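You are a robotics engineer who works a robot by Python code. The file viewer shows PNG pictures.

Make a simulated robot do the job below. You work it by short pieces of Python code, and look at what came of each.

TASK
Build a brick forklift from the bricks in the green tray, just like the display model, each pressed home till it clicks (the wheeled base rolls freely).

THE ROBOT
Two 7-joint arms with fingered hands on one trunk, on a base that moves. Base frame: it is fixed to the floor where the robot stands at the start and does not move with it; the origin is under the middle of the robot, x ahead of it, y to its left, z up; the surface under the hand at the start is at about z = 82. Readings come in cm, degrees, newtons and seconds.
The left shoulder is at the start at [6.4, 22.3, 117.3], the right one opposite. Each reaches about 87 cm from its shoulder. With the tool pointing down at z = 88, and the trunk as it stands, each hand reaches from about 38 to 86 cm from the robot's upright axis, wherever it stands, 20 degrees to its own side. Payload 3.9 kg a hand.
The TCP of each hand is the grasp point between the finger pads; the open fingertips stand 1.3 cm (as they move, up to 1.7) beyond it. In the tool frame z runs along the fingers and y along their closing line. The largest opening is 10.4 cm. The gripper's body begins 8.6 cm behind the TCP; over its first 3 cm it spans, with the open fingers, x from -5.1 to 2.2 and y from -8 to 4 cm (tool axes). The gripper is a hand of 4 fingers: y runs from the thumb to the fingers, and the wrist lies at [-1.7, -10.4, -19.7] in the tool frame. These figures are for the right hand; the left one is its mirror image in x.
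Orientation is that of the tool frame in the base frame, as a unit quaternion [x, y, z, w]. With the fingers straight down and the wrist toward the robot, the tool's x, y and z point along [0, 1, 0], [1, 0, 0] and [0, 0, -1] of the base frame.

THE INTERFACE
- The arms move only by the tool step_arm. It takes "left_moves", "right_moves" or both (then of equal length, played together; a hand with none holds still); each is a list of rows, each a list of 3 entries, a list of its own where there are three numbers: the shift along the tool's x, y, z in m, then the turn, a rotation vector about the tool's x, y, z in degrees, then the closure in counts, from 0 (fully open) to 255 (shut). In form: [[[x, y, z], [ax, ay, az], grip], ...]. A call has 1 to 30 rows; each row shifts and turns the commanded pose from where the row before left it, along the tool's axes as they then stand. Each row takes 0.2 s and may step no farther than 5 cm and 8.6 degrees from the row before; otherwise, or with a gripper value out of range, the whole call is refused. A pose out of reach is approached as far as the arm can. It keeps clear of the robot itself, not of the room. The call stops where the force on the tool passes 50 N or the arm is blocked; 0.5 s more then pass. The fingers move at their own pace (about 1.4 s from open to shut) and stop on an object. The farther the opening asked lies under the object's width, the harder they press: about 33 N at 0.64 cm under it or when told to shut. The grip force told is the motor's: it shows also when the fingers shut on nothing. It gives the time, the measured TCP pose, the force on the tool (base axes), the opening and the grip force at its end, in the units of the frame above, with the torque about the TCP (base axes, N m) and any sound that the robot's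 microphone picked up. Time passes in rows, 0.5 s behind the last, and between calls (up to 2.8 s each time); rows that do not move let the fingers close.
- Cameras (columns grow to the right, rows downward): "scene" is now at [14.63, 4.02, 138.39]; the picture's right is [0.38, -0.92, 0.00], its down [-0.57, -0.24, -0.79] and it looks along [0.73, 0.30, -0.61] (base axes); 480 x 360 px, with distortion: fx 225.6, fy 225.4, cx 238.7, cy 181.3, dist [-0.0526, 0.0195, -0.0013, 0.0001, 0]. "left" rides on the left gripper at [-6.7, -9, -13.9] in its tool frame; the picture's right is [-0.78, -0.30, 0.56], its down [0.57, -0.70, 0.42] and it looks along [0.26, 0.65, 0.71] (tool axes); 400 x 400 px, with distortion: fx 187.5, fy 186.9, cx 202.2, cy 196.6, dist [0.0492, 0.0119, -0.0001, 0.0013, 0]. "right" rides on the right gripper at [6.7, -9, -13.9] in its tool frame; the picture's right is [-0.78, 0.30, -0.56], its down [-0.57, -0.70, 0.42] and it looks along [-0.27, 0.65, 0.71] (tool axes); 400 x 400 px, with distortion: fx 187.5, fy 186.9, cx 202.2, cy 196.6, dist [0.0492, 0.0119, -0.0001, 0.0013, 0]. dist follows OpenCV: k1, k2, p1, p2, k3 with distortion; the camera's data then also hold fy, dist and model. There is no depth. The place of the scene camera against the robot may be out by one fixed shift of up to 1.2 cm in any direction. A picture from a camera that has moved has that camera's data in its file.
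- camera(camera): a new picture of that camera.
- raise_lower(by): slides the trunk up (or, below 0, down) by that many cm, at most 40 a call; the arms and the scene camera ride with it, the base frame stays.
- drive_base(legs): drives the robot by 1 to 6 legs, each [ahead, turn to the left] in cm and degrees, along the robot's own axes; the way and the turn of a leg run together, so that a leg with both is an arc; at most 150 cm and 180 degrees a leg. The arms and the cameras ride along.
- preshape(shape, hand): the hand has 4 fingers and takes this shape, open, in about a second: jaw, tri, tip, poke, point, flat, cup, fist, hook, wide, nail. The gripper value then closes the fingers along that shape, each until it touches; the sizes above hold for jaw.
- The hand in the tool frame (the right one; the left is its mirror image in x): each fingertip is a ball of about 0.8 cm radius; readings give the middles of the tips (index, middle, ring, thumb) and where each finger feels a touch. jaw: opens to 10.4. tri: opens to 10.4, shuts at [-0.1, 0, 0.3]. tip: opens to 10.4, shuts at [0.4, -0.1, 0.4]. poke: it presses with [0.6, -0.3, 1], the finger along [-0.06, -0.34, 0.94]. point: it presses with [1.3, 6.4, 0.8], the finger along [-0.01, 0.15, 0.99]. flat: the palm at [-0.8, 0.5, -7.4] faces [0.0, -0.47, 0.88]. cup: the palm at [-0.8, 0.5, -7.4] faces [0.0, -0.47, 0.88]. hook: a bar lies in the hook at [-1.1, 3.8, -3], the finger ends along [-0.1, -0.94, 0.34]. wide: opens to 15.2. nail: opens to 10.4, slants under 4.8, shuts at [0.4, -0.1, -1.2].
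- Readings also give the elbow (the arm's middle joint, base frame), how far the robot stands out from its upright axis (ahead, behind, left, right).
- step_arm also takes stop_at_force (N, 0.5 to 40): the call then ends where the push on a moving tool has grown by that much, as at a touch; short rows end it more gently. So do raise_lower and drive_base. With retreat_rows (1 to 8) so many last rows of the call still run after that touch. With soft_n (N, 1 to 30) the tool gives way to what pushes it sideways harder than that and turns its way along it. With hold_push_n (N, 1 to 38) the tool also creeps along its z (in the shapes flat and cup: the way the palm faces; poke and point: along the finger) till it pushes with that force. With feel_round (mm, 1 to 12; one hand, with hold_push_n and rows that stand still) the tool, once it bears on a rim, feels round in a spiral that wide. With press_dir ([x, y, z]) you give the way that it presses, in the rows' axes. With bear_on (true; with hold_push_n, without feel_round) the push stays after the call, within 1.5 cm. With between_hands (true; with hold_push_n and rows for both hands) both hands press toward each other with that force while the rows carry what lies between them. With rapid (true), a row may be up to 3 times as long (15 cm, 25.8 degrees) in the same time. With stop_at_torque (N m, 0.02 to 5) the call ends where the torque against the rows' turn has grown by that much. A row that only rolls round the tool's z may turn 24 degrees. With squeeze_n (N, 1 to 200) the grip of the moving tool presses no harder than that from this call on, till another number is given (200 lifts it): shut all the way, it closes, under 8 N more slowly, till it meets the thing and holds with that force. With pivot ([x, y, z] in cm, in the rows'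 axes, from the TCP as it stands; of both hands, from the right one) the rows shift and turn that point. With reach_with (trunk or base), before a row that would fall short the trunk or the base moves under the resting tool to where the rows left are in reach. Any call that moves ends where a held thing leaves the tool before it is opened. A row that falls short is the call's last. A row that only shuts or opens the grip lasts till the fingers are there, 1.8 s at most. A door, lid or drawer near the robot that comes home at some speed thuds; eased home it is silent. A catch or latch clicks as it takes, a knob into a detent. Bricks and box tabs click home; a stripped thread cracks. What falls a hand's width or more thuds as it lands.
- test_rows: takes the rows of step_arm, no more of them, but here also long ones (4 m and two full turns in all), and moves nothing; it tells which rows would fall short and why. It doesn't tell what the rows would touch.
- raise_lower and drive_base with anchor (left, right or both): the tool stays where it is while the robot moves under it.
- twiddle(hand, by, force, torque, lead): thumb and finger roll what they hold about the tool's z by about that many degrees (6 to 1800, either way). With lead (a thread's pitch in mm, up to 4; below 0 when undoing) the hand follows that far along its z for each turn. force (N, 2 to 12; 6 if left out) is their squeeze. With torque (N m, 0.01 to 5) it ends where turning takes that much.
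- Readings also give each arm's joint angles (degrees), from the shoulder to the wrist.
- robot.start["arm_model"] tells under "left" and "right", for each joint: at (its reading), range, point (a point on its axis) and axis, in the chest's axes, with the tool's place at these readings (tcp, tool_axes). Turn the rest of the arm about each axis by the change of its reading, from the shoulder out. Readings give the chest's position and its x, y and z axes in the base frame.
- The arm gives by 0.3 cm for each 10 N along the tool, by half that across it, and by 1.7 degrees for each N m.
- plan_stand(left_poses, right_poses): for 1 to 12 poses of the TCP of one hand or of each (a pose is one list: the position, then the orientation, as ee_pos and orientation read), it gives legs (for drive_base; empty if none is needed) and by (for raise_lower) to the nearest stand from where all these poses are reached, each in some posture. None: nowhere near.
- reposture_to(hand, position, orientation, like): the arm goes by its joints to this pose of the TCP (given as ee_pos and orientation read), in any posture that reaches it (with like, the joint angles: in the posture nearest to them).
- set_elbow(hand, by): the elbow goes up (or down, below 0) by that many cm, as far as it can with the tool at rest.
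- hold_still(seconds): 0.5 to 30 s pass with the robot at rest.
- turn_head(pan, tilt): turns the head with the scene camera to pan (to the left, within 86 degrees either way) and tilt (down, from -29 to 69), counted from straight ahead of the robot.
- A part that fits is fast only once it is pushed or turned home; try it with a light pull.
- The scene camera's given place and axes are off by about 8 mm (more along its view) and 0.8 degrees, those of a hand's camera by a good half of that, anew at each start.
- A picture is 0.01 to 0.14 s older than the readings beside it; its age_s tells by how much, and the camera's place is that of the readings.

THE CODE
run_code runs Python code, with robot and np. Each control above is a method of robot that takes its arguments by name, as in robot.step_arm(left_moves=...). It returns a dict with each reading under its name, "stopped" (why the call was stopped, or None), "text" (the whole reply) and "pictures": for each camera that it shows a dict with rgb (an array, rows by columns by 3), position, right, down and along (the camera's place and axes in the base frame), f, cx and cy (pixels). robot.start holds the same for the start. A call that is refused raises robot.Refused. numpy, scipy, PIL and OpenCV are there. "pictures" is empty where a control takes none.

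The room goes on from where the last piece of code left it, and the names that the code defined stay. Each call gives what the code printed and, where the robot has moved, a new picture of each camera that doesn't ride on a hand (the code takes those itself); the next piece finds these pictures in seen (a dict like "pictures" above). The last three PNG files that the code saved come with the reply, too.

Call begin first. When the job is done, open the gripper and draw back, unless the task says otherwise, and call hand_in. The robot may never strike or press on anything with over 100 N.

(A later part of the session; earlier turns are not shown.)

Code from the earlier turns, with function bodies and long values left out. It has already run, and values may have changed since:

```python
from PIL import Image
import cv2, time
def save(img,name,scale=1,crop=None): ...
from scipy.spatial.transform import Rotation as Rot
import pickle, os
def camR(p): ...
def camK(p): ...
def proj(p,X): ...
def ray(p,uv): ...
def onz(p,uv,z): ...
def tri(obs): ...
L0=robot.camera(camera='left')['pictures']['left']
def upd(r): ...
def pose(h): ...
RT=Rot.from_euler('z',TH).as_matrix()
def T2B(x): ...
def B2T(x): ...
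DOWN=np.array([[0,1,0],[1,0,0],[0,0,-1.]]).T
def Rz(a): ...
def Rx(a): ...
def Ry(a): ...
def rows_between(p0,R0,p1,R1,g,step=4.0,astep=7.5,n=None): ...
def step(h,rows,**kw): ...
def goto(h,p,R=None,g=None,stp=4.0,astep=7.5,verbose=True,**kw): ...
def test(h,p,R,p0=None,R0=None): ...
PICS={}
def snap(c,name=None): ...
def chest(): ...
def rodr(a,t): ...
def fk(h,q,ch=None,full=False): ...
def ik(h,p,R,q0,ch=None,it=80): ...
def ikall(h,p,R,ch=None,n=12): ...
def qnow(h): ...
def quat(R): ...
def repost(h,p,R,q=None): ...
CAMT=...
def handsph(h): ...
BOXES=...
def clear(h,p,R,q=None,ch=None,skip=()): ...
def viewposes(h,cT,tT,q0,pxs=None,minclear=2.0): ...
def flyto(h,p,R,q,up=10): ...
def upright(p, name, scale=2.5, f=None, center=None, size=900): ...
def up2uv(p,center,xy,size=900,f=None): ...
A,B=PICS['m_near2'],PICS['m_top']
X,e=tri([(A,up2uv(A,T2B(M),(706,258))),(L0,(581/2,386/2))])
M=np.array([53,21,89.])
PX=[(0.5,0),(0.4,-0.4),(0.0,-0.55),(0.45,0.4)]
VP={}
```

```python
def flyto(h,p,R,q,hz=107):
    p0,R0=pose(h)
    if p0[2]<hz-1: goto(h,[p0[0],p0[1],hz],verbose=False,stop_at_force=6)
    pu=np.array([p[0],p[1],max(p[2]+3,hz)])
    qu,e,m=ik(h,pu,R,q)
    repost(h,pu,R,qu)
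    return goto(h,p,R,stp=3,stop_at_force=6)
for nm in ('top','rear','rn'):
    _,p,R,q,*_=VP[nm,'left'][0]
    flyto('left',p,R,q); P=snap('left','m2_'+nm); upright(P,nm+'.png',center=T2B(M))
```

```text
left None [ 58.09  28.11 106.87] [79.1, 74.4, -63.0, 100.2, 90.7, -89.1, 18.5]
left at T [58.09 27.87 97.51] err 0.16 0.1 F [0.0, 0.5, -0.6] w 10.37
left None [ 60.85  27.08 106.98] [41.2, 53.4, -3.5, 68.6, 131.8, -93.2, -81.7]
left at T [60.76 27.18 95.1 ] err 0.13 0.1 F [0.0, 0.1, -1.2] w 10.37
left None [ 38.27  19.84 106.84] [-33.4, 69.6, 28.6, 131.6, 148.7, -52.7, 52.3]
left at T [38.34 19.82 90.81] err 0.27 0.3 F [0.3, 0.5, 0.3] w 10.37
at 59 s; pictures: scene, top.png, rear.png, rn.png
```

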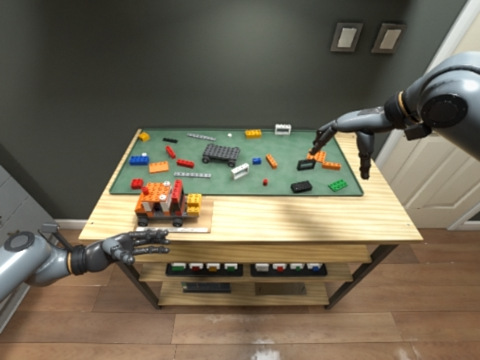

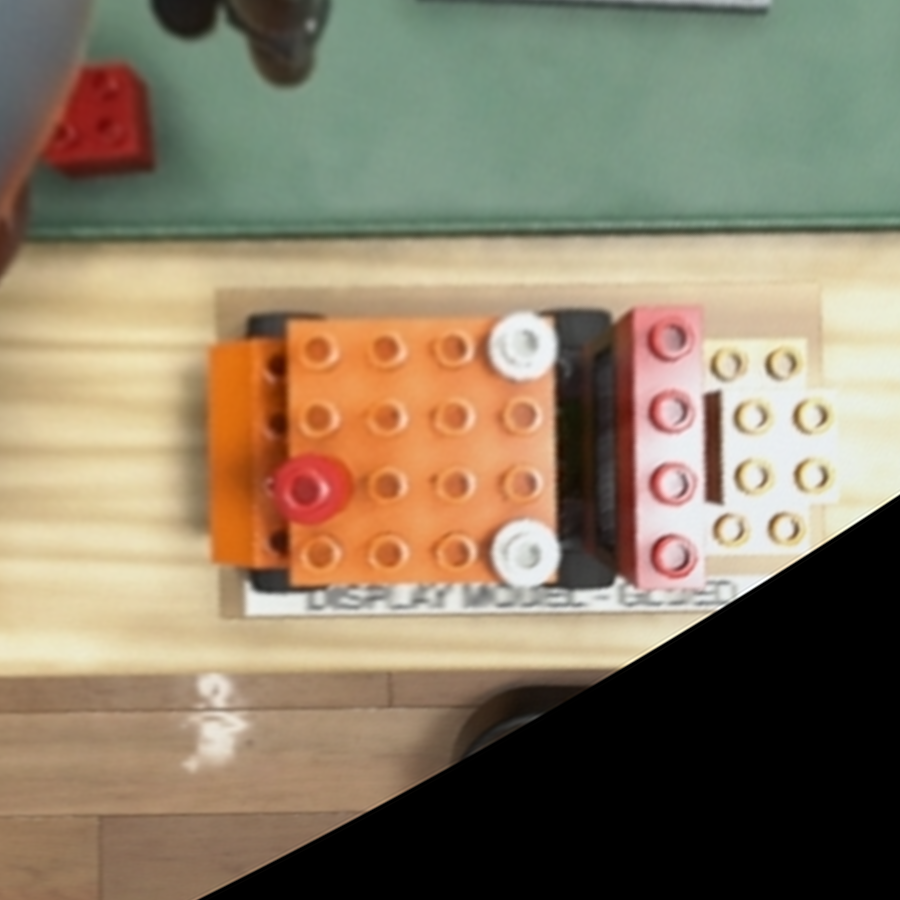

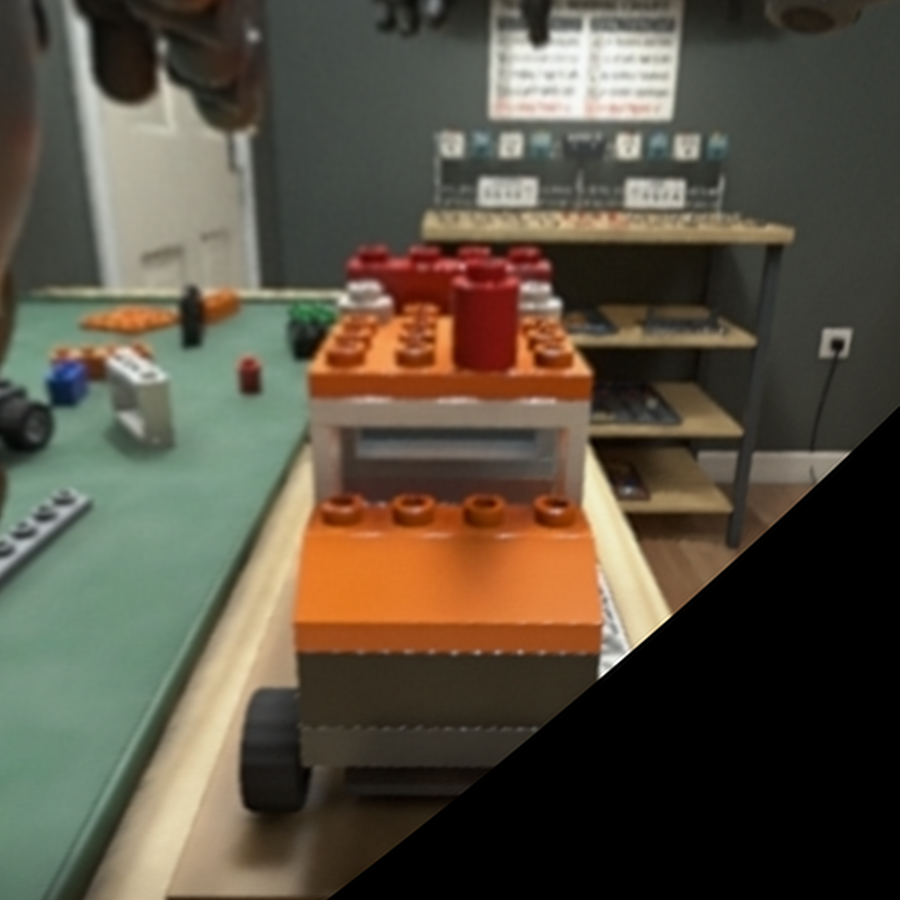

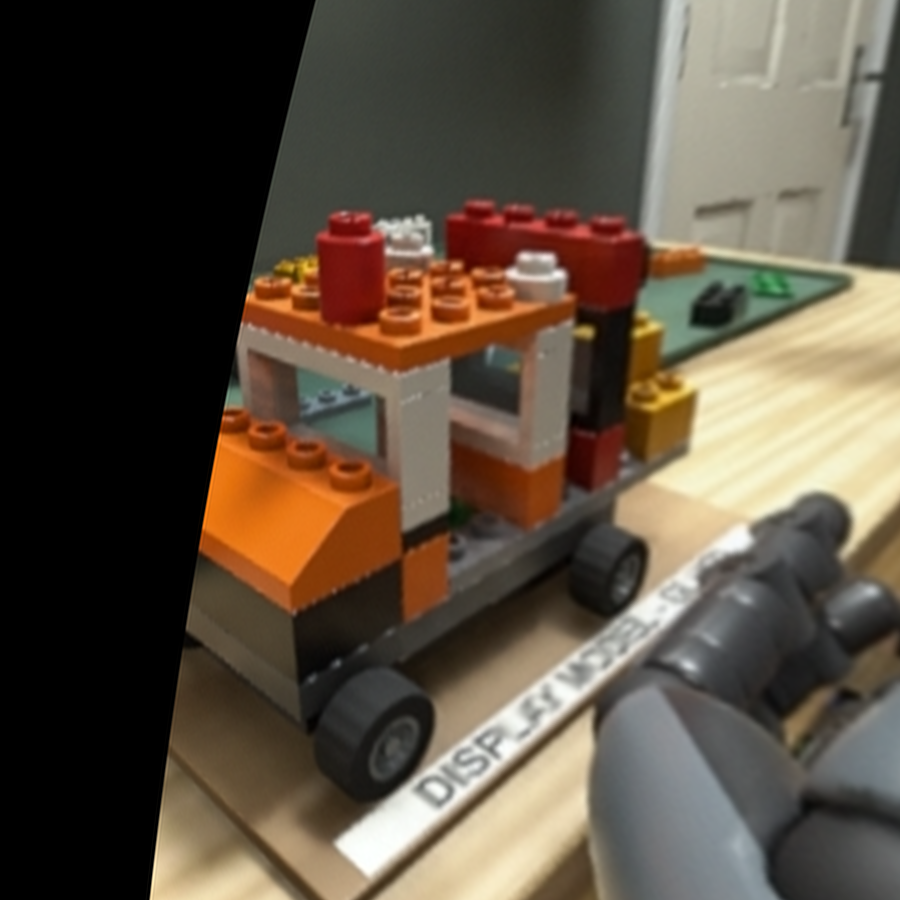

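```python
def look(h,cT,tT,name,PX=PX,mc=1.5,q0=None,width=26,hz=107,direct=False):
    o=viewposes(h,np.array(cT,float),np.array(tT,float),qnow(h) if q0 is None else q0,PX,mc)
    if not o: print('no pose',name); return
    _,p,R,q,*_=o[0]
    print(name,B2T(p),q,o[0][5:])
    if direct: goto(h,p,R,stp=3,stop_at_force=6)
    else: flyto(h,p,R,q,hz)
    P=snap(h,name); c=T2B(tT); upright(P,name+'.png',center=c,f=900*np.linalg.norm(c-P['position'])/width); return P
P=look('left',[31,22,90],[53,21,87.5],'side1')
P=look('left',[35,22.5,95],[53,22,87.5],'side2',width=18)
```

```text
no pose side1
no pose side2
at 59 s; pictures: none, as the robot has not moved
```

```python
for nm in ('near','near2'):
    print([(B2T(a[1]).round().tolist(),a[3].round().tolist(),a[5],round(a[6],1)) for a in VP[nm,'left']])
_,p,R,q,*_=VP['near','left'][0]
flyto('left',p,R,q); P=snap('left','m2_near'); upright(P,'near.png',center=T2B(M))
```

```text
[([49.0, 27.0, 97.0], [-30.0, 26.0, -13.0, 135.0, -44.0, -20.0, 22.0], (0.5, 0), np.float64(1.7)), ([48.0, 24.0, 101.0], [-1.0, 59.0, -46.0, 135.0, -57.0, -68.0, -1.0], (0.4, -0.4), np.float64(1.7))]
[([47.0, 28.0, 91.0], [-31.0, 6.0, -15.0, 133.0, -40.0, -44.0, 100.0], (0.45, 0.4), np.float64(2.0)), ([46.0, 27.0, 89.0], [-33.0, 3.0, -20.0, 132.0, -47.0, -52.0, 120.0], (0.45, 0.4), np.float64(1.9)), ([45.0, 25.0, 88.0], [-33.0, -1.0, -25.0, 132.0, -50.0, -62.0, 136.0], (0.45, 0.4), np.float64(2.0)), ([44.0, 23.0, 87.0], [-31.0, -7.0, -29.0, 131.0, -50.0, -71.0, 149.0], (0.45, 0.4), np.float64(1.8))]
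left None [ 48.73  26.64 106.97] [-50.0, 101.9, 18.4, 144.1, -38.0, -54.4, 87.0]
left at T [48.81 26.64 96.78] err 0.09 0.5 F [-0.4, -0.9, -0.2] w 10.37
at 75 s; pictures: scene, near.png
```

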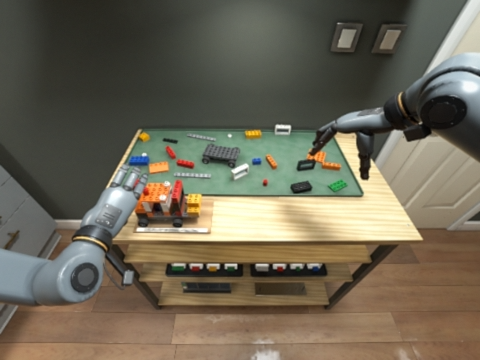

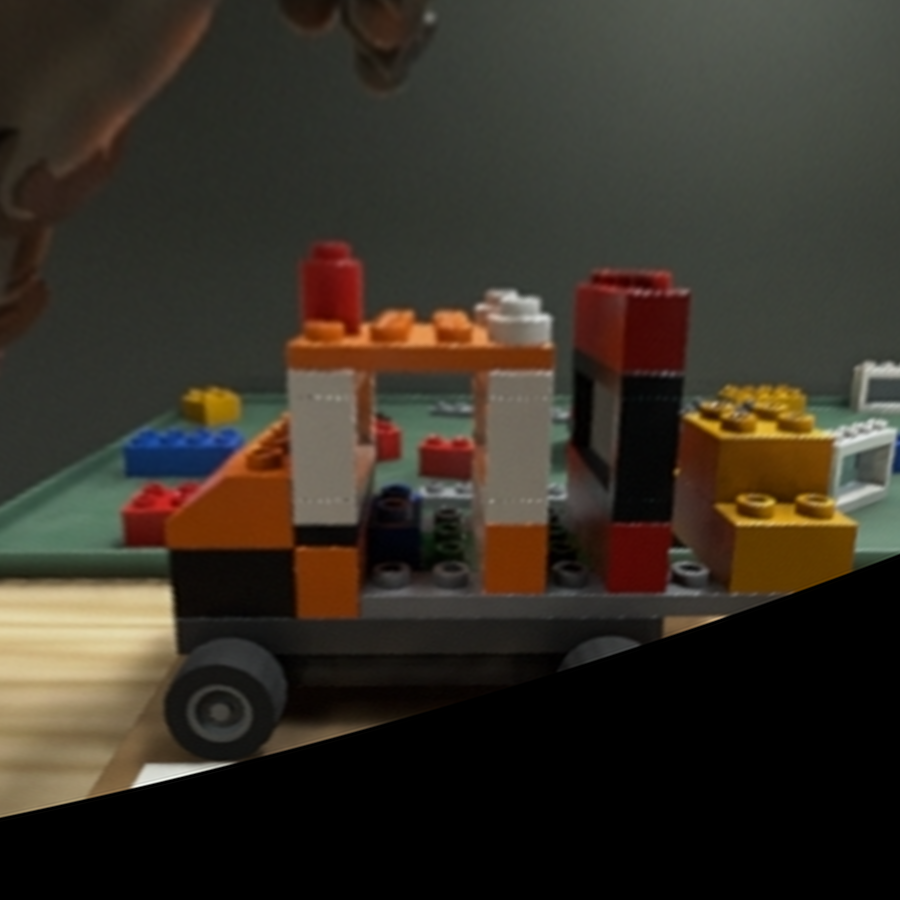

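```python
def bright(im,g=0.6): return (255*(im/255.)**g).astype(np.uint8)
c=T2B([53,22,87.5])
Image.fromarray(bright(upright(PICS['m2_near'],None,center=c,f=900*21/12))).save('a.png')
p,R=pose('left')
goto('left',p+[0,0,6],stop_at_force=6)
P=snap('left','m2_near_b');Image.fromarray(bright(upright(P,None,center=c,f=900*24/14))).save('b.png')
p,R=pose('left')
Rr=RT@Ry(12)@RT.T
cc=P['position']
goto('left',cc+Rr@(p-cc)+T2B([0,1.0,4]),Rr@R,stop_at_force=6)
P=snap('left','m2_near_c');Image.fromarray(bright(upright(P,None,center=c,f=900*24/14))).save('c.png')
```

```text
left at T [ 48.72  26.72 102.73] err 0.13 0.3 F [0.7, -0.2, -0.1] w 10.37
left at T [ 49.    27.64 103.07] err 0.16 0.2 F [-0.3, -0.7, 0.1] w 10.37
at 78 s; pictures: scene, a.png, b.png, c.png
```

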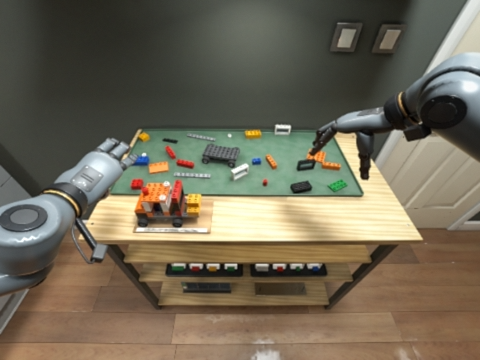

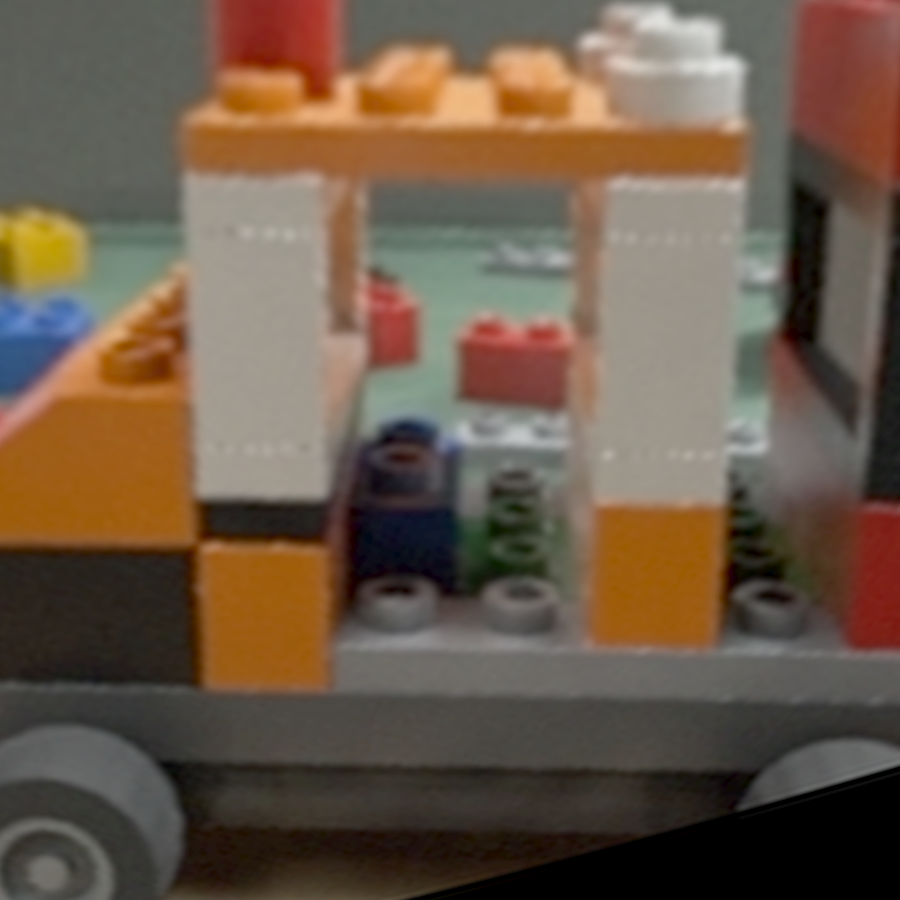

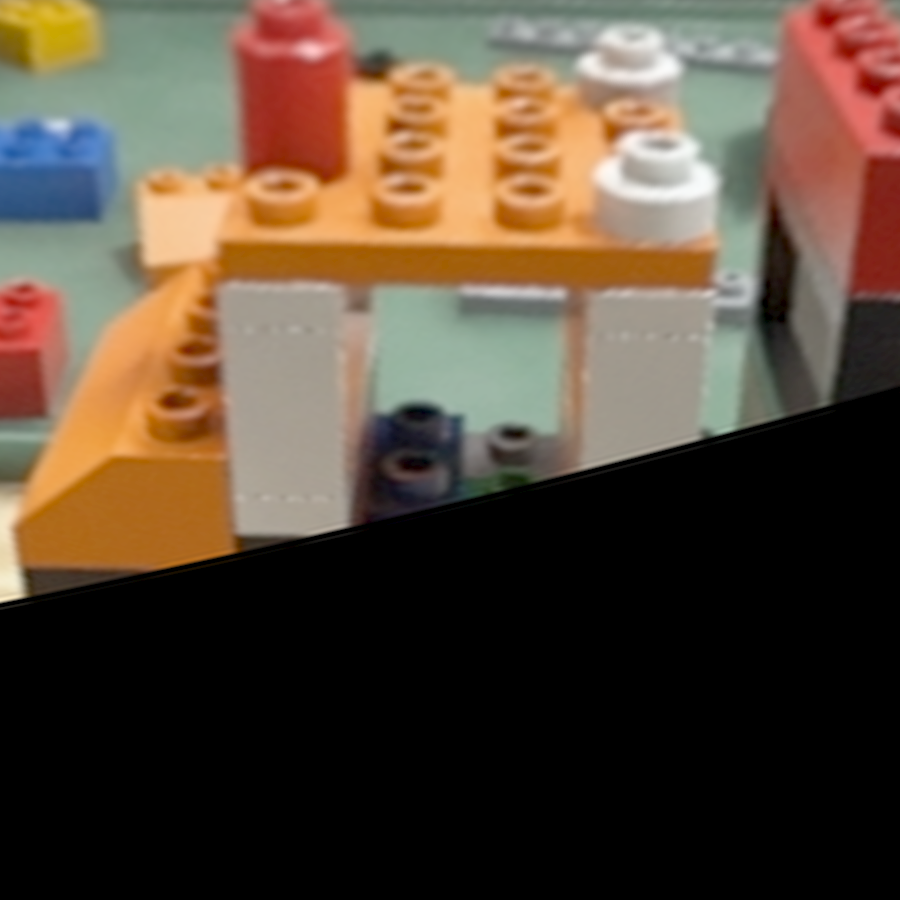

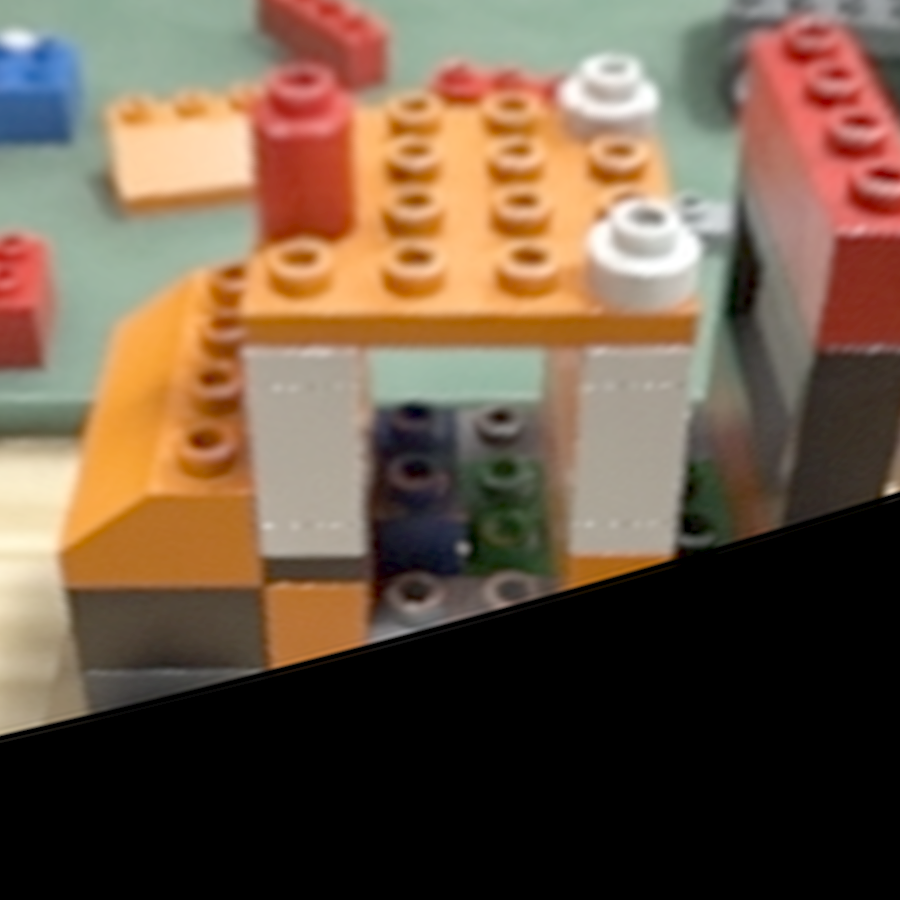

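```python
def park(h,pT=None):
    s=1 if h=='left' else -1
    p0,R0=pose(h)
    if p0[2]<105: goto(h,[p0[0],p0[1],107],verbose=False,stop_at_force=6)
    p=T2B(pT or [52,32*s,106]);R=RT@Rz(-45*s)@DOWN
    q,e,m=ik(h,p,R,[30,55,-20,110,60,-80,0]); return repost(h,p,R,q)
park('left',[52,40,106])
for nm in ('front','fn','top'):
    _,p,R,q,*_=VP[nm,'right'][0]
    flyto('right',p,R,q); P=snap('right','m3_'+nm); Image.fromarray(bright(upright(P,None,center=T2B(M+[0,-2,-1])),0.8)).save(nm+'.png')
```

```text
left at T [ 49.13  27.62 105.16] err 1.84 0.3 F [-0.1, 0.0, 0.2] w 10.37
left None [ 52.01  40.05 106.03] [11.3, 81.1, 10.3, 106.5, 102.9, -79.1, -24.0]
right None [ 63.72  12.22 106.98] [63.3, 38.2, -50.0, 98.5, 86.4, -33.8, -53.2]
right at T [63.51 12.25 95.24] err 0.13 0.2 F [-0.2, 0.0, 0.3] w 10.37
right None [ 49.6   18.51 107.06] [59.6, 32.8, -70.5, 122.6, 4.9, -45.6, -15.9]
right at T [49.41 18.42 99.85] err 0.21 0.4 F [-0.4, -0.1, 0.1] w 10.37
right None [ 57.92  13.98 106.93] [103.0, 11.1, -72.9, 58.5, 88.3, -91.5, 44.5]
right at T [58.04 14.03 97.47] err 0.18 0.4 F [-0.7, 0.2, -0.3] w 10.37
at 111 s; pictures: scene, front.png, fn.png, top.png
```

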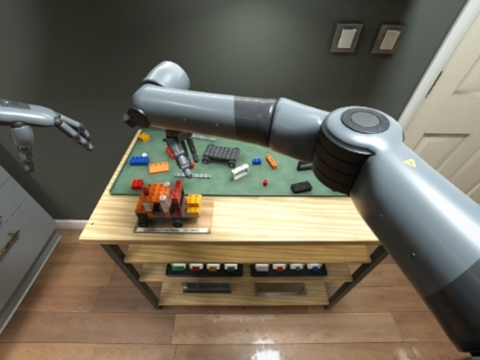

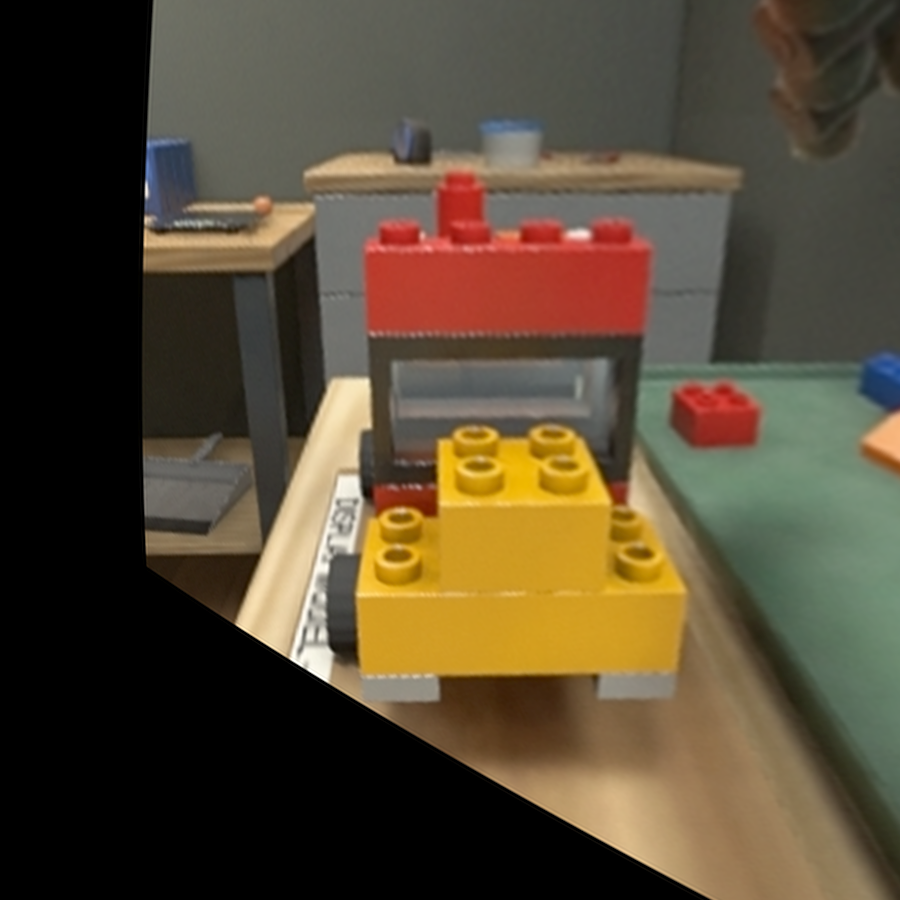

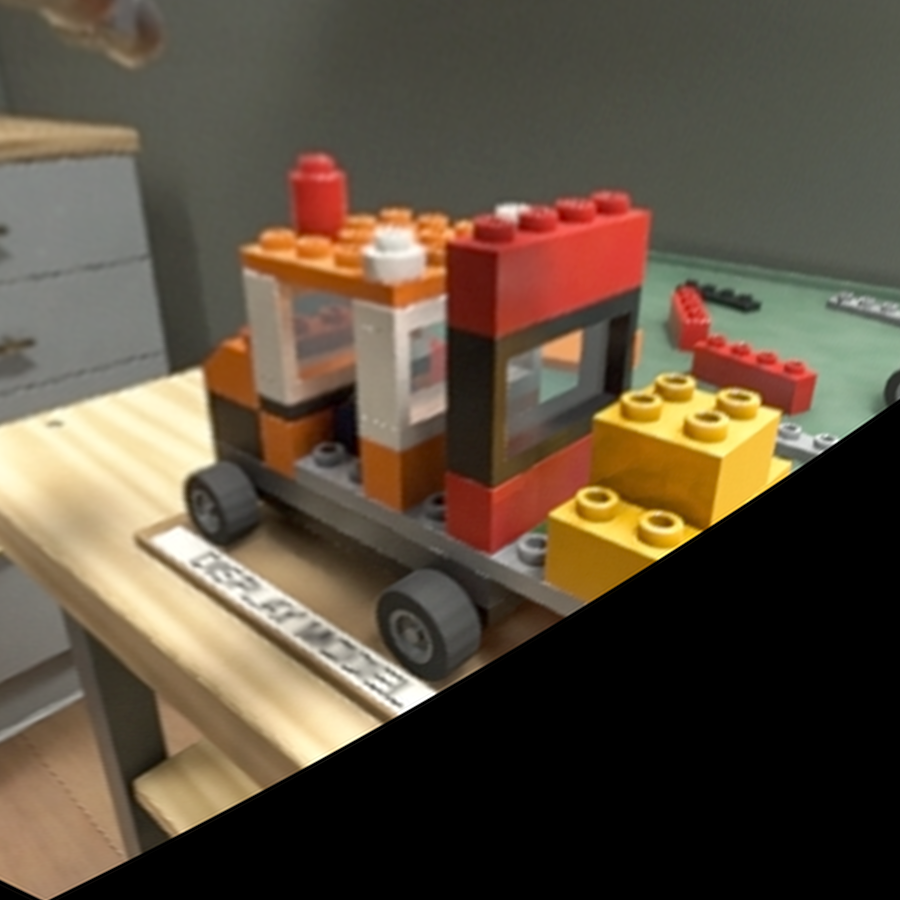

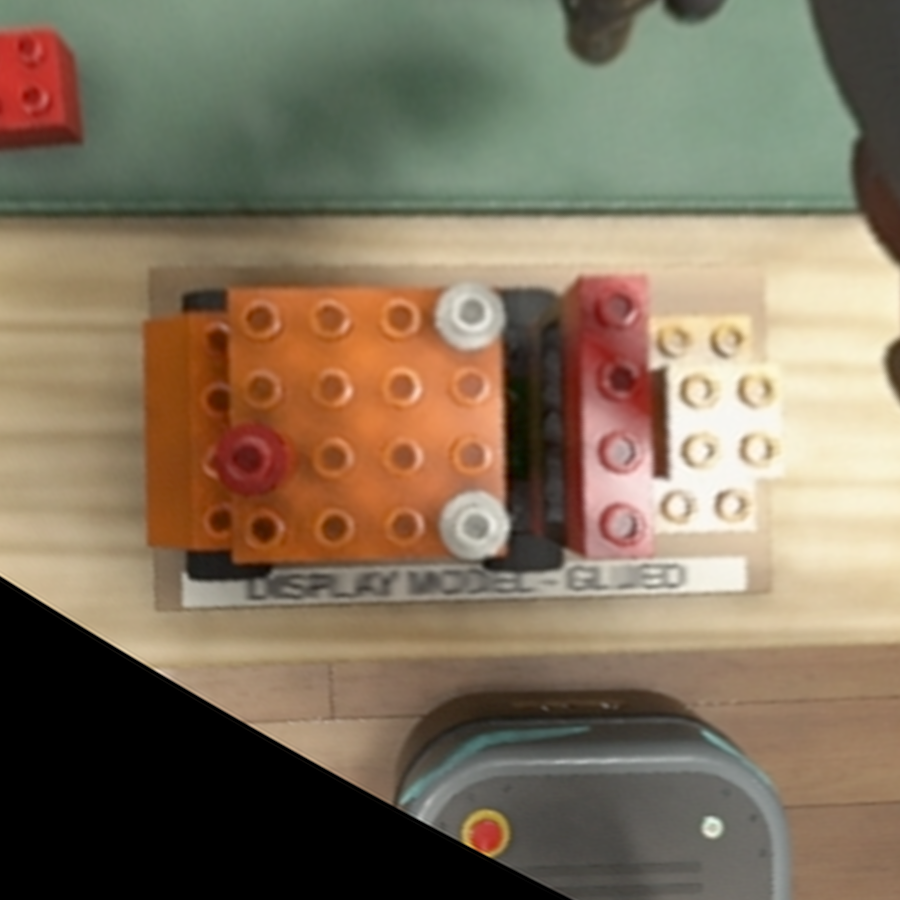

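```python
park('right',[55,-25,106])
import shutil,importlib,scipy
print(shutil.which('gcc'),shutil.which('cc'),[m for m in ('numba','torch','matplotlib','skimage') if importlib.util.find_spec(m)],os.cpu_count(),cv2.__version__,scipy.__version__,np.__version__)
pickle.dump(PICS,open('pics.pkl','wb'))
print(list(PICS))
for k,P in PICS.items():
    h='left' if k[1]!='3' else 'right'
    st=P['state'];p=np.array(st[h+'_ee_pos']);R=Rot.from_quat(st[h+'_orientation']).as_matrix()
    print(k,R.T@(P['position']-p),np.degrees(Rot.from_matrix(CAMT[h][1].T@camR(P)@R).as_rotvec()),P['position'],p)
```

```text
right None [ 54.98 -24.91 105.96] [33.7, 77.5, -15.5, 117.9, 92.1, -71.5, -2.2]
None None [] 2 4.12.0 1.16.1 2.3.5
['m_near2', 'm_top', 'm2_top', 'm2_rear', 'm2_rn', 'm2_near', 'm2_near_b', 'm2_near_c', 'm3_front', 'm3_fn', 'm3_top']
m_near2 [ -6.67  -9.21 -13.96] [-0.12 -0.16  0.06] [ 29.34  38.27 102.02] [ 44.28  48.32 101.85]
m_top [ -6.73  -8.97 -14.04] [-0.15  0.01 -0.21] [ 43.56  43.57 109.91] [53.23 48.13 95.47]
m2_top [ -6.63  -9.04 -13.81] [0.06 0.06 0.09] [ 42.11  38.34 113.08] [44.49 46.61 97.51]
m2_rear [ -6.88  -8.84 -13.82] [-0.02 -0.05 -0.03] [34.16 58.82 96.97] [47.23 46.9  95.1 ]
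m2_rn [ -6.72  -8.92 -13.82] [ 0.01 -0.11 -0.02] [22.92 47.11 98.21] [28.86 32.09 90.81]
m2_near [ -6.62  -9.02 -14.07] [-0.25 -0.2   0.01] [22.36 31.06 94.14] [36.24 42.17 96.78]
m2_near_b [ -6.74  -8.84 -14.03] [-0.08 -0.09  0.21] [ 22.45  30.99 100.02] [ 36.13  42.22 102.73]
m2_near_c [ -6.69  -8.89 -14.04] [-0.18 -0.07 -0.09] [ 22.14  31.95 103.98] [ 36.07  43.18 103.07]
m3_front [  6.65  -9.06 -13.88] [-0.01 -0.16 -0.02] [50.19 16.82 96.94] [55.08 33.91 95.24]
m3_fn [  6.64  -8.89 -13.9 ] [-0.08 -0.11 -0.26] [33.65 18.09 97.88] [39.71 34.7  99.85]
m3_top [  6.54  -9.07 -13.65] [-0.19  0.01 -0.02] [ 42.18  38.24 112.93] [49.33 33.64 97.47]
at 118 s; pictures: scene
```

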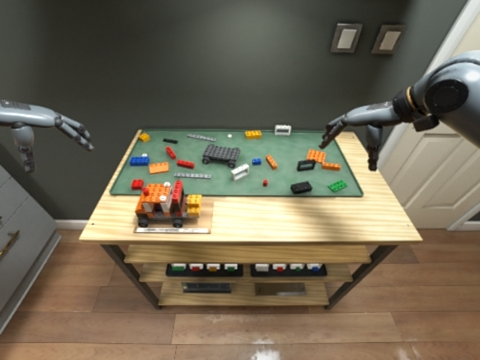

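```python
SRC=r'''
import numpy as np, cv2
from scipy import ndimage as ndi
PITCH=1.6;PL=0.64;SR=0.48;SH=0.34;HR=0.29;GAP=0.015
def p_box(lo,hi,tag):
    lo=np.array(lo,float);hi=np.array(hi,float)
    N=np.r_[np.eye(3),-np.eye(3)];D=np.r_[hi,-lo]
    return dict(t='poly',N=N,D=D,lo=lo,hi=hi,tag=tag)
def p_cyl(c,r,z0,z1,tag,hole=0,ax=2):
    c=np.array(c,float);o=[i for i in range(3) if i!=ax]
    lo=np.zeros(3);hi=np.zeros(3);lo[o]=c-r;hi[o]=c+r;lo[ax]=z0;hi[ax]=z1
    return dict(t='cyl',c=c,r=r,z0=z0,z1=z1,hole=hole,ax=ax,o=o,lo=lo,hi=hi,tag=tag)
def brick(kind,nx,ny,h,name='b',off=(0,0,0)):
    # origin: centre of the underside
    o=np.array(off,float);a=nx*PITCH/2-GAP;b=ny*PITCH/2-GAP;H=h*PL;P=[]
    if kind=='box': P.append(p_box(o+[-a,-b,0],o+[a,b,H],name))
    elif kind=='slope':   # low edge at -x
        p=p_box(o+[-a,-b,0],o+[a,b,H],name);n=np.array([-(H-0.55),0,a]);n/=np.linalg.norm(n)
        p['N']=np.r_[p['N'],[n]];p['D']=np.r_[p['D'],n@(o+[0,0,H])];P.append(p)
    elif kind=='win':
        P+= [p_box(o+[-a,-b,0],o+[a,b,WB],name),p_box(o+[-a,-b,H-WT],o+[a,b,H],name),p_box(o+[-a,-b,WB],o+[a,-b+WS,H-WT],name),p_box(o+[-a,b-WS,WB],o+[a,b,H-WT],name)]
    elif kind=='round': P.append(p_cyl(o[:2],a,o[2],o[2]+H,name))
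    elif kind=='base':
        P.append(p_box(o+[-a,-b,-BT],o+[a,b,0],name));H=0
        for sx in(-1,1):
            for sy in(-1,1):
                y0,y1=sorted((sy*WY0,sy*WY1));P.append(p_cyl([o[0]+sx*WX,o[2]-WZ],WR,o[1]+y0,o[1]+y1,name+'w',hole=0,ax=1))
    for i in range(nx):
        if kind=='slope' and i==0: continue
        for j in range(ny):
            P.append(p_cyl(o[:2]+[(i-(nx-1)/2)*PITCH,(j-(ny-1)/2)*PITCH],SR,o[2]+H,o[2]+H+SH,name+'s',hole=HR))
    return P
WB=0.64;WT=0.64;WS=0.5;BT=0.96;WX=5.1;WZ=1.9;WR=1.45;WY0=3.35;WY1=4.75
SS=3;_RG={}
def raygrid(P):
    key=(P['f'],P['cx'],P['rgb'].shape)
    if key not in _RG:
        H,W=P['rgb'].shape[:2]
        u,v=np.meshgrid((np.arange(W*SS)+.5)/SS-.5,(np.arange(H*SS)+.5)/SS-.5)
        n=cv2.undistortPointsIter(np.stack([u,v],-1).reshape(-1,1,2),camK(P),np.array(P['dist']),None,None,(3,20,1e-9)).reshape(H*SS,W*SS,2)
        _RG[key]=np.concatenate([n,np.ones((H*SS,W*SS,1))],-1).astype(np.float32)
    return _RG[key]
_C8=np.array([[i,j,k] for i in(0,1) for j in(0,1) for k in(0,1)])
def corners(pr): return pr['lo']+_C8*(pr['hi']-pr['lo'])
def roi_of(P,prims,R,t,m=8):
    X=np.concatenate([corners(p) for p in prims])@R.T+t;uv=proj(P,X);uv=uv[uv[:,0]>-5000];H,W=P['rgb'].shape[:2]
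    if len(uv)==0: return None
    r=(max(0,int(uv[:,0].min())-m),max(0,int(uv[:,1].min())-m),min(W,int(uv[:,0].max())+m+1),min(H,int(uv[:,1].max())+m+1))
    return r if r[2]-r[0]>6 and r[3]-r[1]>6 else None
def render(P,objs,roi,tags):
    u0,v0,u1,v1=roi;G=raygrid(P)[v0*SS:v1*SS,u0*SS:u1*SS];Hh,Ww=G.shape[:2]
    Z=np.full((Hh,Ww),1e9,np.float32);L=np.zeros((Hh,Ww),np.int32);O=np.full((Hh,Ww),-1,np.int8);Rc=camR(P)
    for oi,(prims,R,t) in enumerate(objs):
        Dall=G@(Rc@R).astype(np.float32);o=(R.T@(P['position']-t)).astype(np.float32)
        UV=proj(P,np.concatenate([corners(p) for p in prims])@R.T+t).reshape(-1,8,2)
        for pr,uv in zip(prims,UV):
            uv=uv[uv[:,0]>-5000]
            if len(uv)==0: continue
            a0=max(0,int((uv[:,0].min()-u0-1)*SS));a1=min(Ww,int((uv[:,0].max()-u0+2)*SS));b0=max(0,int((uv[:,1].min()-v0-1)*SS));b1=min(Hh,int((uv[:,1].max()-v0+2)*SS))
            if a1<=a0 or b1<=b0: continue
            d=Dall[b0:b1,a0:a1];base=tags.setdefault((oi,pr['tag']),len(tags))*16+1
            with np.errstate(all='ignore'):
              if pr['t']=='poly':
                tn=np.full(d.shape[:2],-1e9,np.float32);tf=np.full(d.shape[:2],1e9,np.float32);f=np.zeros(d.shape[:2],np.int32)
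                for k,(n,D) in enumerate(zip(pr['N'],pr['D'])):
                    dn=d@n.astype(np.float32);tt=np.float32(D-n@o)/dn
                    m=(dn<0)&(tt>tn);tn[m]=tt[m];f[m]=k
                    m=(dn>0)&(tt<tf);tf[m]=tt[m]
                hit=(tn<tf)&(tn>0);T=tn
              elif pr['t']=='sph':
                oc=o-pr['c'];A=(d*d).sum(-1);B=d@oc.astype(np.float32);q=B*B-A*(oc@oc-pr['r']**2);T=(-B-np.sqrt(q))/A;hit=(q>0)&(T>0);f=np.zeros(d.shape[:2],np.int32)
              else:
                i,j=pr['o'];ax=pr['ax'];dx=d[...,i];dy=d[...,j];dz=d[...,ax];ox=np.float32(o[i]-pr['c'][0]);oy=np.float32(o[j]-pr['c'][1]);oz=o[ax]
                A=dx*dx+dy*dy;B=dx*ox+dy*oy;C=ox*ox+oy*oy;q=B*B-A*(C-pr['r']**2);sq=np.sqrt(q)
                t0=(-B-sq)/A;t1=(-B+sq)/A;ta=(pr['z0']-oz)/dz;tb=(pr['z1']-oz)/dz;tn=np.minimum(ta,tb);tf=np.maximum(ta,tb)
                T=np.maximum(t0,tn);hit=(q>0)&(T<np.minimum(t1,tf))&(T>0)
                x=ox+T*dx;y=oy+T*dy
                f=np.where(tn>t0,0,1+(np.nan_to_num(np.arctan2(y,x))/np.pi*4+4).astype(np.int32)%8)
                if pr['hole']:
                    m=(f==0)&(x*x+y*y<pr['hole']**2)
                    xb=ox+tf*dx;yb=oy+tf*dy
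                    f=np.where(m,np.where(xb*xb+yb*yb<pr['hole']**2,9,10),f)
            z=Z[b0:b1,a0:a1];m=hit&(T<z);z[m]=T[m];L[b0:b1,a0:a1][m]=base+f[m];O[b0:b1,a0:a1][m]=oi
    return L,Z,O
def p_sph(c,r,tag='f'):
    c=np.array(c,float);return dict(t='sph',c=c,r=r,lo=c-r,hi=c+r,tag=tag)
def gb(x,s):
    if s<=0: return x
    if x.ndim==3 and x.shape[2]>400: return np.concatenate([gb(x[...,i:i+400],s).reshape(x.shape[0],x.shape[1],-1) for i in range(0,x.shape[2],400)],2)
    return cv2.GaussianBlur(x,(0,0),s,borderType=cv2.BORDER_REPLICATE).reshape(x.shape)
def lin_view(P,prims,R,t,occ=(),sig=0.0,mask=None,ctx=(),psf=0.65,want=False):
    # normal equations for a small motion (shift, turn about t) of the object in this picture
    roi=roi_of(P,prims,R,t,int(6+2*sig))
    if roi is None: return None
    u0,v0,u1,v1=roi;H,W=v1-v0,u1-u0;tags={}
    L,Z,O=render(P,[(prims,R,t)]+list(ctx)+list(occ),roi,tags)
    own=(O==0).reshape(H,SS,W,SS).mean((1,3))
    if own.sum()<15: return None
    oc=(O>len(ctx)).reshape(H,SS,W,SS).any((1,3))
    dist,(iy,ix)=ndi.distance_transform_edt(own==0,return_indices=True)
    w=(dist<=2.5+1.5*sig).astype(np.float32)
    bad=oc if mask is None else oc|mask[v0:v1,u0:u1]
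    if bad.any(): w*=ndi.distance_transform_edt(~bad)>1.5+sig
    w[:1]=0;w[-1:]=0;w[:,:1]=0;w[:,-1:]=0
    if w.sum()<30: return None
    cs=14;cell=(iy//cs)*40+ix//cs
    L=np.where(L==0,100000+np.repeat(np.repeat(cell,SS,0),SS,1),L)
    ids,Li=np.unique(L,return_inverse=True);Li=Li.reshape(L.shape);K=len(ids)
    pix=(np.arange(H*SS)//SS)[:,None]*W+(np.arange(W*SS)//SS)[None]
    Bs=(np.bincount((pix*K+Li).ravel(),minlength=H*W*K).reshape(H,W,K)/SS**2).astype(np.float32)
    I=np.sqrt(P['rgb'][v0:v1,u0:u1].astype(np.float32)+8)*20
    Bs=gb(Bs,np.hypot(psf,sig));I=gb(I,sig)
    good=(~bad).astype(np.float32)[...,None];sh=2.5+1.5*sig;den=gb(good,sh)+1e-4
    hp=lambda x:x-0.9*gb(x*good,sh)/den
    m=w>0;A=hp(Bs)[m];y=hp(I)[m];ww=np.ones(len(y),np.float32)
    mu=(Bs[m].T@I[m]+1e-3*I[m].mean(0))/(Bs[m].sum(0)[:,None]+1e-3)
    for it in range(3):
        Aw=A*ww[:,None];N=Aw.T@A+0.03*np.eye(K,dtype=np.float32)
        c=np.linalg.solve(N,Aw.T@y+0.03*mu);r=y-A@c;r2=(r*r).sum(1)
        s2=max(np.median(r2)*4,12.);ww=(1/(1+r2/s2)).astype(np.float32)
    Mi=(Bs@c).astype(np.float32)
    gx=cv2.Sobel(Mi,cv2.CV_32F,1,0,ksize=1)/2;gy=cv2.Sobel(Mi,cv2.CV_32F,0,1,ksize=1)/2
    Zo=np.where(O==0,Z,1e9).reshape(H,SS,W,SS).min((1,3))[iy,ix]
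    if len(ctx):
        cx=((O>0)&(O<=len(ctx))).reshape(H,SS,W,SS).mean((1,3));fade=np.clip(1-(dist-1-sig)/1.5,0,1)[...,None]
        gx=gx*fade;gy=gy*fade
    G=raygrid(P)[v0*SS+1:v1*SS:SS,u0*SS+1:u1*SS:SS];X=(G*Zo[...,None]).reshape(-1,3)@camR(P)+P['position']
    uv=proj(P,X);Js=[]
    for k in range(6):
        e=np.eye(3)[k%3];dX=e if k<3 else np.cross(e,X-t)
        fl=((proj(P,X+1e-3*dX)-uv)/1e-3).reshape(H,W,2).astype(np.float32);fl=np.clip(fl,-500,500)
        Js.append(hp(-(gx*fl[...,:1]+gy*fl[...,1:]))[m])
    J=np.stack(Js,-1)
    Jf=J.reshape(len(y),18);Aw=A*ww[:,None];Jf=Jf-A@np.linalg.solve(Aw.T@A+0.03*np.eye(K),Aw.T@Jf);J=Jf.reshape(-1,3,6)
    Jw=J*ww[:,None,None];Hs=np.einsum('nci,ncj->ij',Jw,J)/s2;g=np.einsum('nci,nc->i',Jw,r)/s2
    sc=1-np.sqrt(r2).mean()/np.sqrt((y*y).sum(1)).mean()
    return (Hs,g,sc,Mi,I,w) if want else (Hs,g,sc)
def fit(views,prims,R,t,dof='6',sigs=(2,2,1.2,1.2,.6,.6,0,0,0,0),occ=(),ctx=(),prior=None,verbose=False):
    # views: pictures (may hold 'mask','occ'); dof: '6','xyyaw','xyzyaw','xy','xyz'
    idx={'6':[0,1,2,3,4,5],'xyyaw':[0,1,5],'xyzyaw':[0,1,2,5],'xy':[0,1],'xyz':[0,1,2]}[dof];R=R.copy();t=np.array(t,float)
    for s in sigs:
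        Hs=np.zeros((6,6));g=np.zeros(6);scs=[]
        for P in views:
            o=lin_view(P,prims,R,t,list(occ)+list(P.get('occ',())),s,P.get('mask'),ctx)
            if o is None: scs.append(np.nan);continue
            Hs+=o[0];g+=o[1];scs.append(o[2])
        if prior is not None:
            R0,t0,sd=prior;Wp=np.diag(1/np.array(sd,float)**2)*4;Hs=Hs+Wp;g=g+Wp@np.r_[t0-t,Rot.from_matrix(R0@R.T).as_rotvec()]
        Hh=Hs[np.ix_(idx,idx)]+np.diag(np.array([2,2,2,30,30,30.])[idx]);d=np.zeros(6);d[idx]=np.linalg.solve(Hh,g[idx])*1.2
        k=max(1,np.linalg.norm(d[:3])/0.5,np.linalg.norm(d[3:])/0.15);d/=k
        t=t+d[:3];R=Rot.from_rotvec(d[3:]).as_matrix()@R
        if verbose: print(s,d[:3],np.degrees(d[3:]),np.round(scs,2))
    return R,t,dict(sc=np.round(scs,2),last=d,H=Hs)
def overlay(P,objs,name=None,m=14,size=800,roi=None,gam=0.75,side=False):
    if roi is None: roi=roi_of(P,*objs[0],m)
    if roi is None: return np.zeros((size,size,3),np.uint8)
    u0,v0,u1,v1=roi;L,Z,O=render(P,objs,roi,{})
    f=(L-1)%16
    cyl=np.zeros_like(L,bool);tags={}
    L,Z,O=render(P,objs,roi,tags)
    ct={(i,p['tag']) for i,o in enumerate(objs) for p in o[0] if p['t']=='cyl'}
    for k,v in tags.items():
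        if k in ct:
            mm=(L>0)&((L-1)//16==v);L=np.where(mm&(f>=1)&(f<=8),v*16+2,L);L=np.where(mm&(f>=9),v*16+1,L)
    k=size/max(u1-u0,v1-v0);sz=(int((u1-u0)*k),int((v1-v0)*k))
    im=cv2.resize((255*(P['rgb'][v0:v1,u0:u1]/255.)**gam).astype(np.uint8),sz,interpolation=cv2.INTER_CUBIC);raw=im.copy()
    Lb=cv2.resize(L.astype(np.float32),sz,interpolation=cv2.INTER_NEAREST_EXACT);Ob=cv2.resize(O.astype(np.float32),sz,interpolation=cv2.INTER_NEAREST_EXACT)
    e=(Lb!=np.roll(Lb,1,0))|(Lb!=np.roll(Lb,1,1));e[0]=0;e[:,0]=0
    Om=np.maximum(Ob,np.maximum(np.roll(Ob,1,0),np.roll(Ob,1,1)))
    cols=np.array([[0,255,255],[255,0,255],[255,255,0],[0,255,0]])
    im[e]=(0.3*im[e]+0.7*cols[Om[e].astype(int)%4]).astype(np.uint8)
    if side: im=np.concatenate([raw,im],1)
    if name: Image.fromarray(im).save(name)
    return im
def tile(ims,name,cols=3):
    h=max(i.shape[0] for i in ims);w=max(i.shape[1] for i in ims);rows=(len(ims)+cols-1)//cols
    o=np.zeros((rows*h,min(cols,len(ims))*w,3),np.uint8)
    for k,i in enumerate(ims): o[k//cols*h:k//cols*h+i.shape[0],k%cols*w:k%cols*w+i.shape[1]]=i
    Image.fromarray(o).save(name)
'''
open('vis.py','w').write(SRC); exec(SRC)
# vehicle frame: x forward (forks), y left, origin at the centre of the base's top. name:(kind,nx,ny,h,col0,row0,level); row 0 = right side (y<0)
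PARTS=dict(k24=('box',2,4,3,0,0,0),slope=('slope',2,4,3,0,0,3),o14a=('box',1,4,3,2,0,0),k14=('box',1,4,1,2,0,3),w_a=('win',1,4,6,2,0,4),
 g_r=('box',8,1,1,3,0,0),g_l=('box',8,1,1,3,3,0),blue=('box',1,2,3,3,1,0),green=('box',4,2,1,4,1,0),o14b=('box',1,4,3,5,0,1),w_b=('win',1,4,6,5,0,4),
 r14a=('box',1,4,3,7,0,1),kwin=('win',1,4,6,7,0,4),r14b=('box',1,4,3,7,0,10),y24=('box',2,4,3,9,0,1),y22=('box',2,2,3,9,1,4),roof=('box',4,4,1,2,0,10),
 beacon=('round',1,1,3,2,1,11),l_r=('round',1,1,1,5,0,11),l_l=('round',1,1,1,5,3,11))
def slot(n):
    k,nx,ny,h,c,r,l=PARTS[n]; return np.array([(c+nx/2-4)*PITCH,(r+ny/2-2)*PITCH,l*PL])
def part(n): return brick(*PARTS[n][:4],n)
def assembly(names,base=True):
    P=brick('base',8,4,0,'base') if base else []
    for n in names: P+=brick(*PARTS[n][:4],n,slot(n))
    return P
DM=assembly(PARTS)
Rm=RT@Rz(-90);tm=T2B([52.95,22.2,85.6])
t0=time.time()
tile([overlay(PICS[k],[(DM,Rm,tm)],size=600) for k in ('m2_top','m2_near','m3_fn','m2_rn')],'a.png',2);print(time.time()-t0)
```

```text
2.490792751312256
at 118 s; pictures: a.png
```

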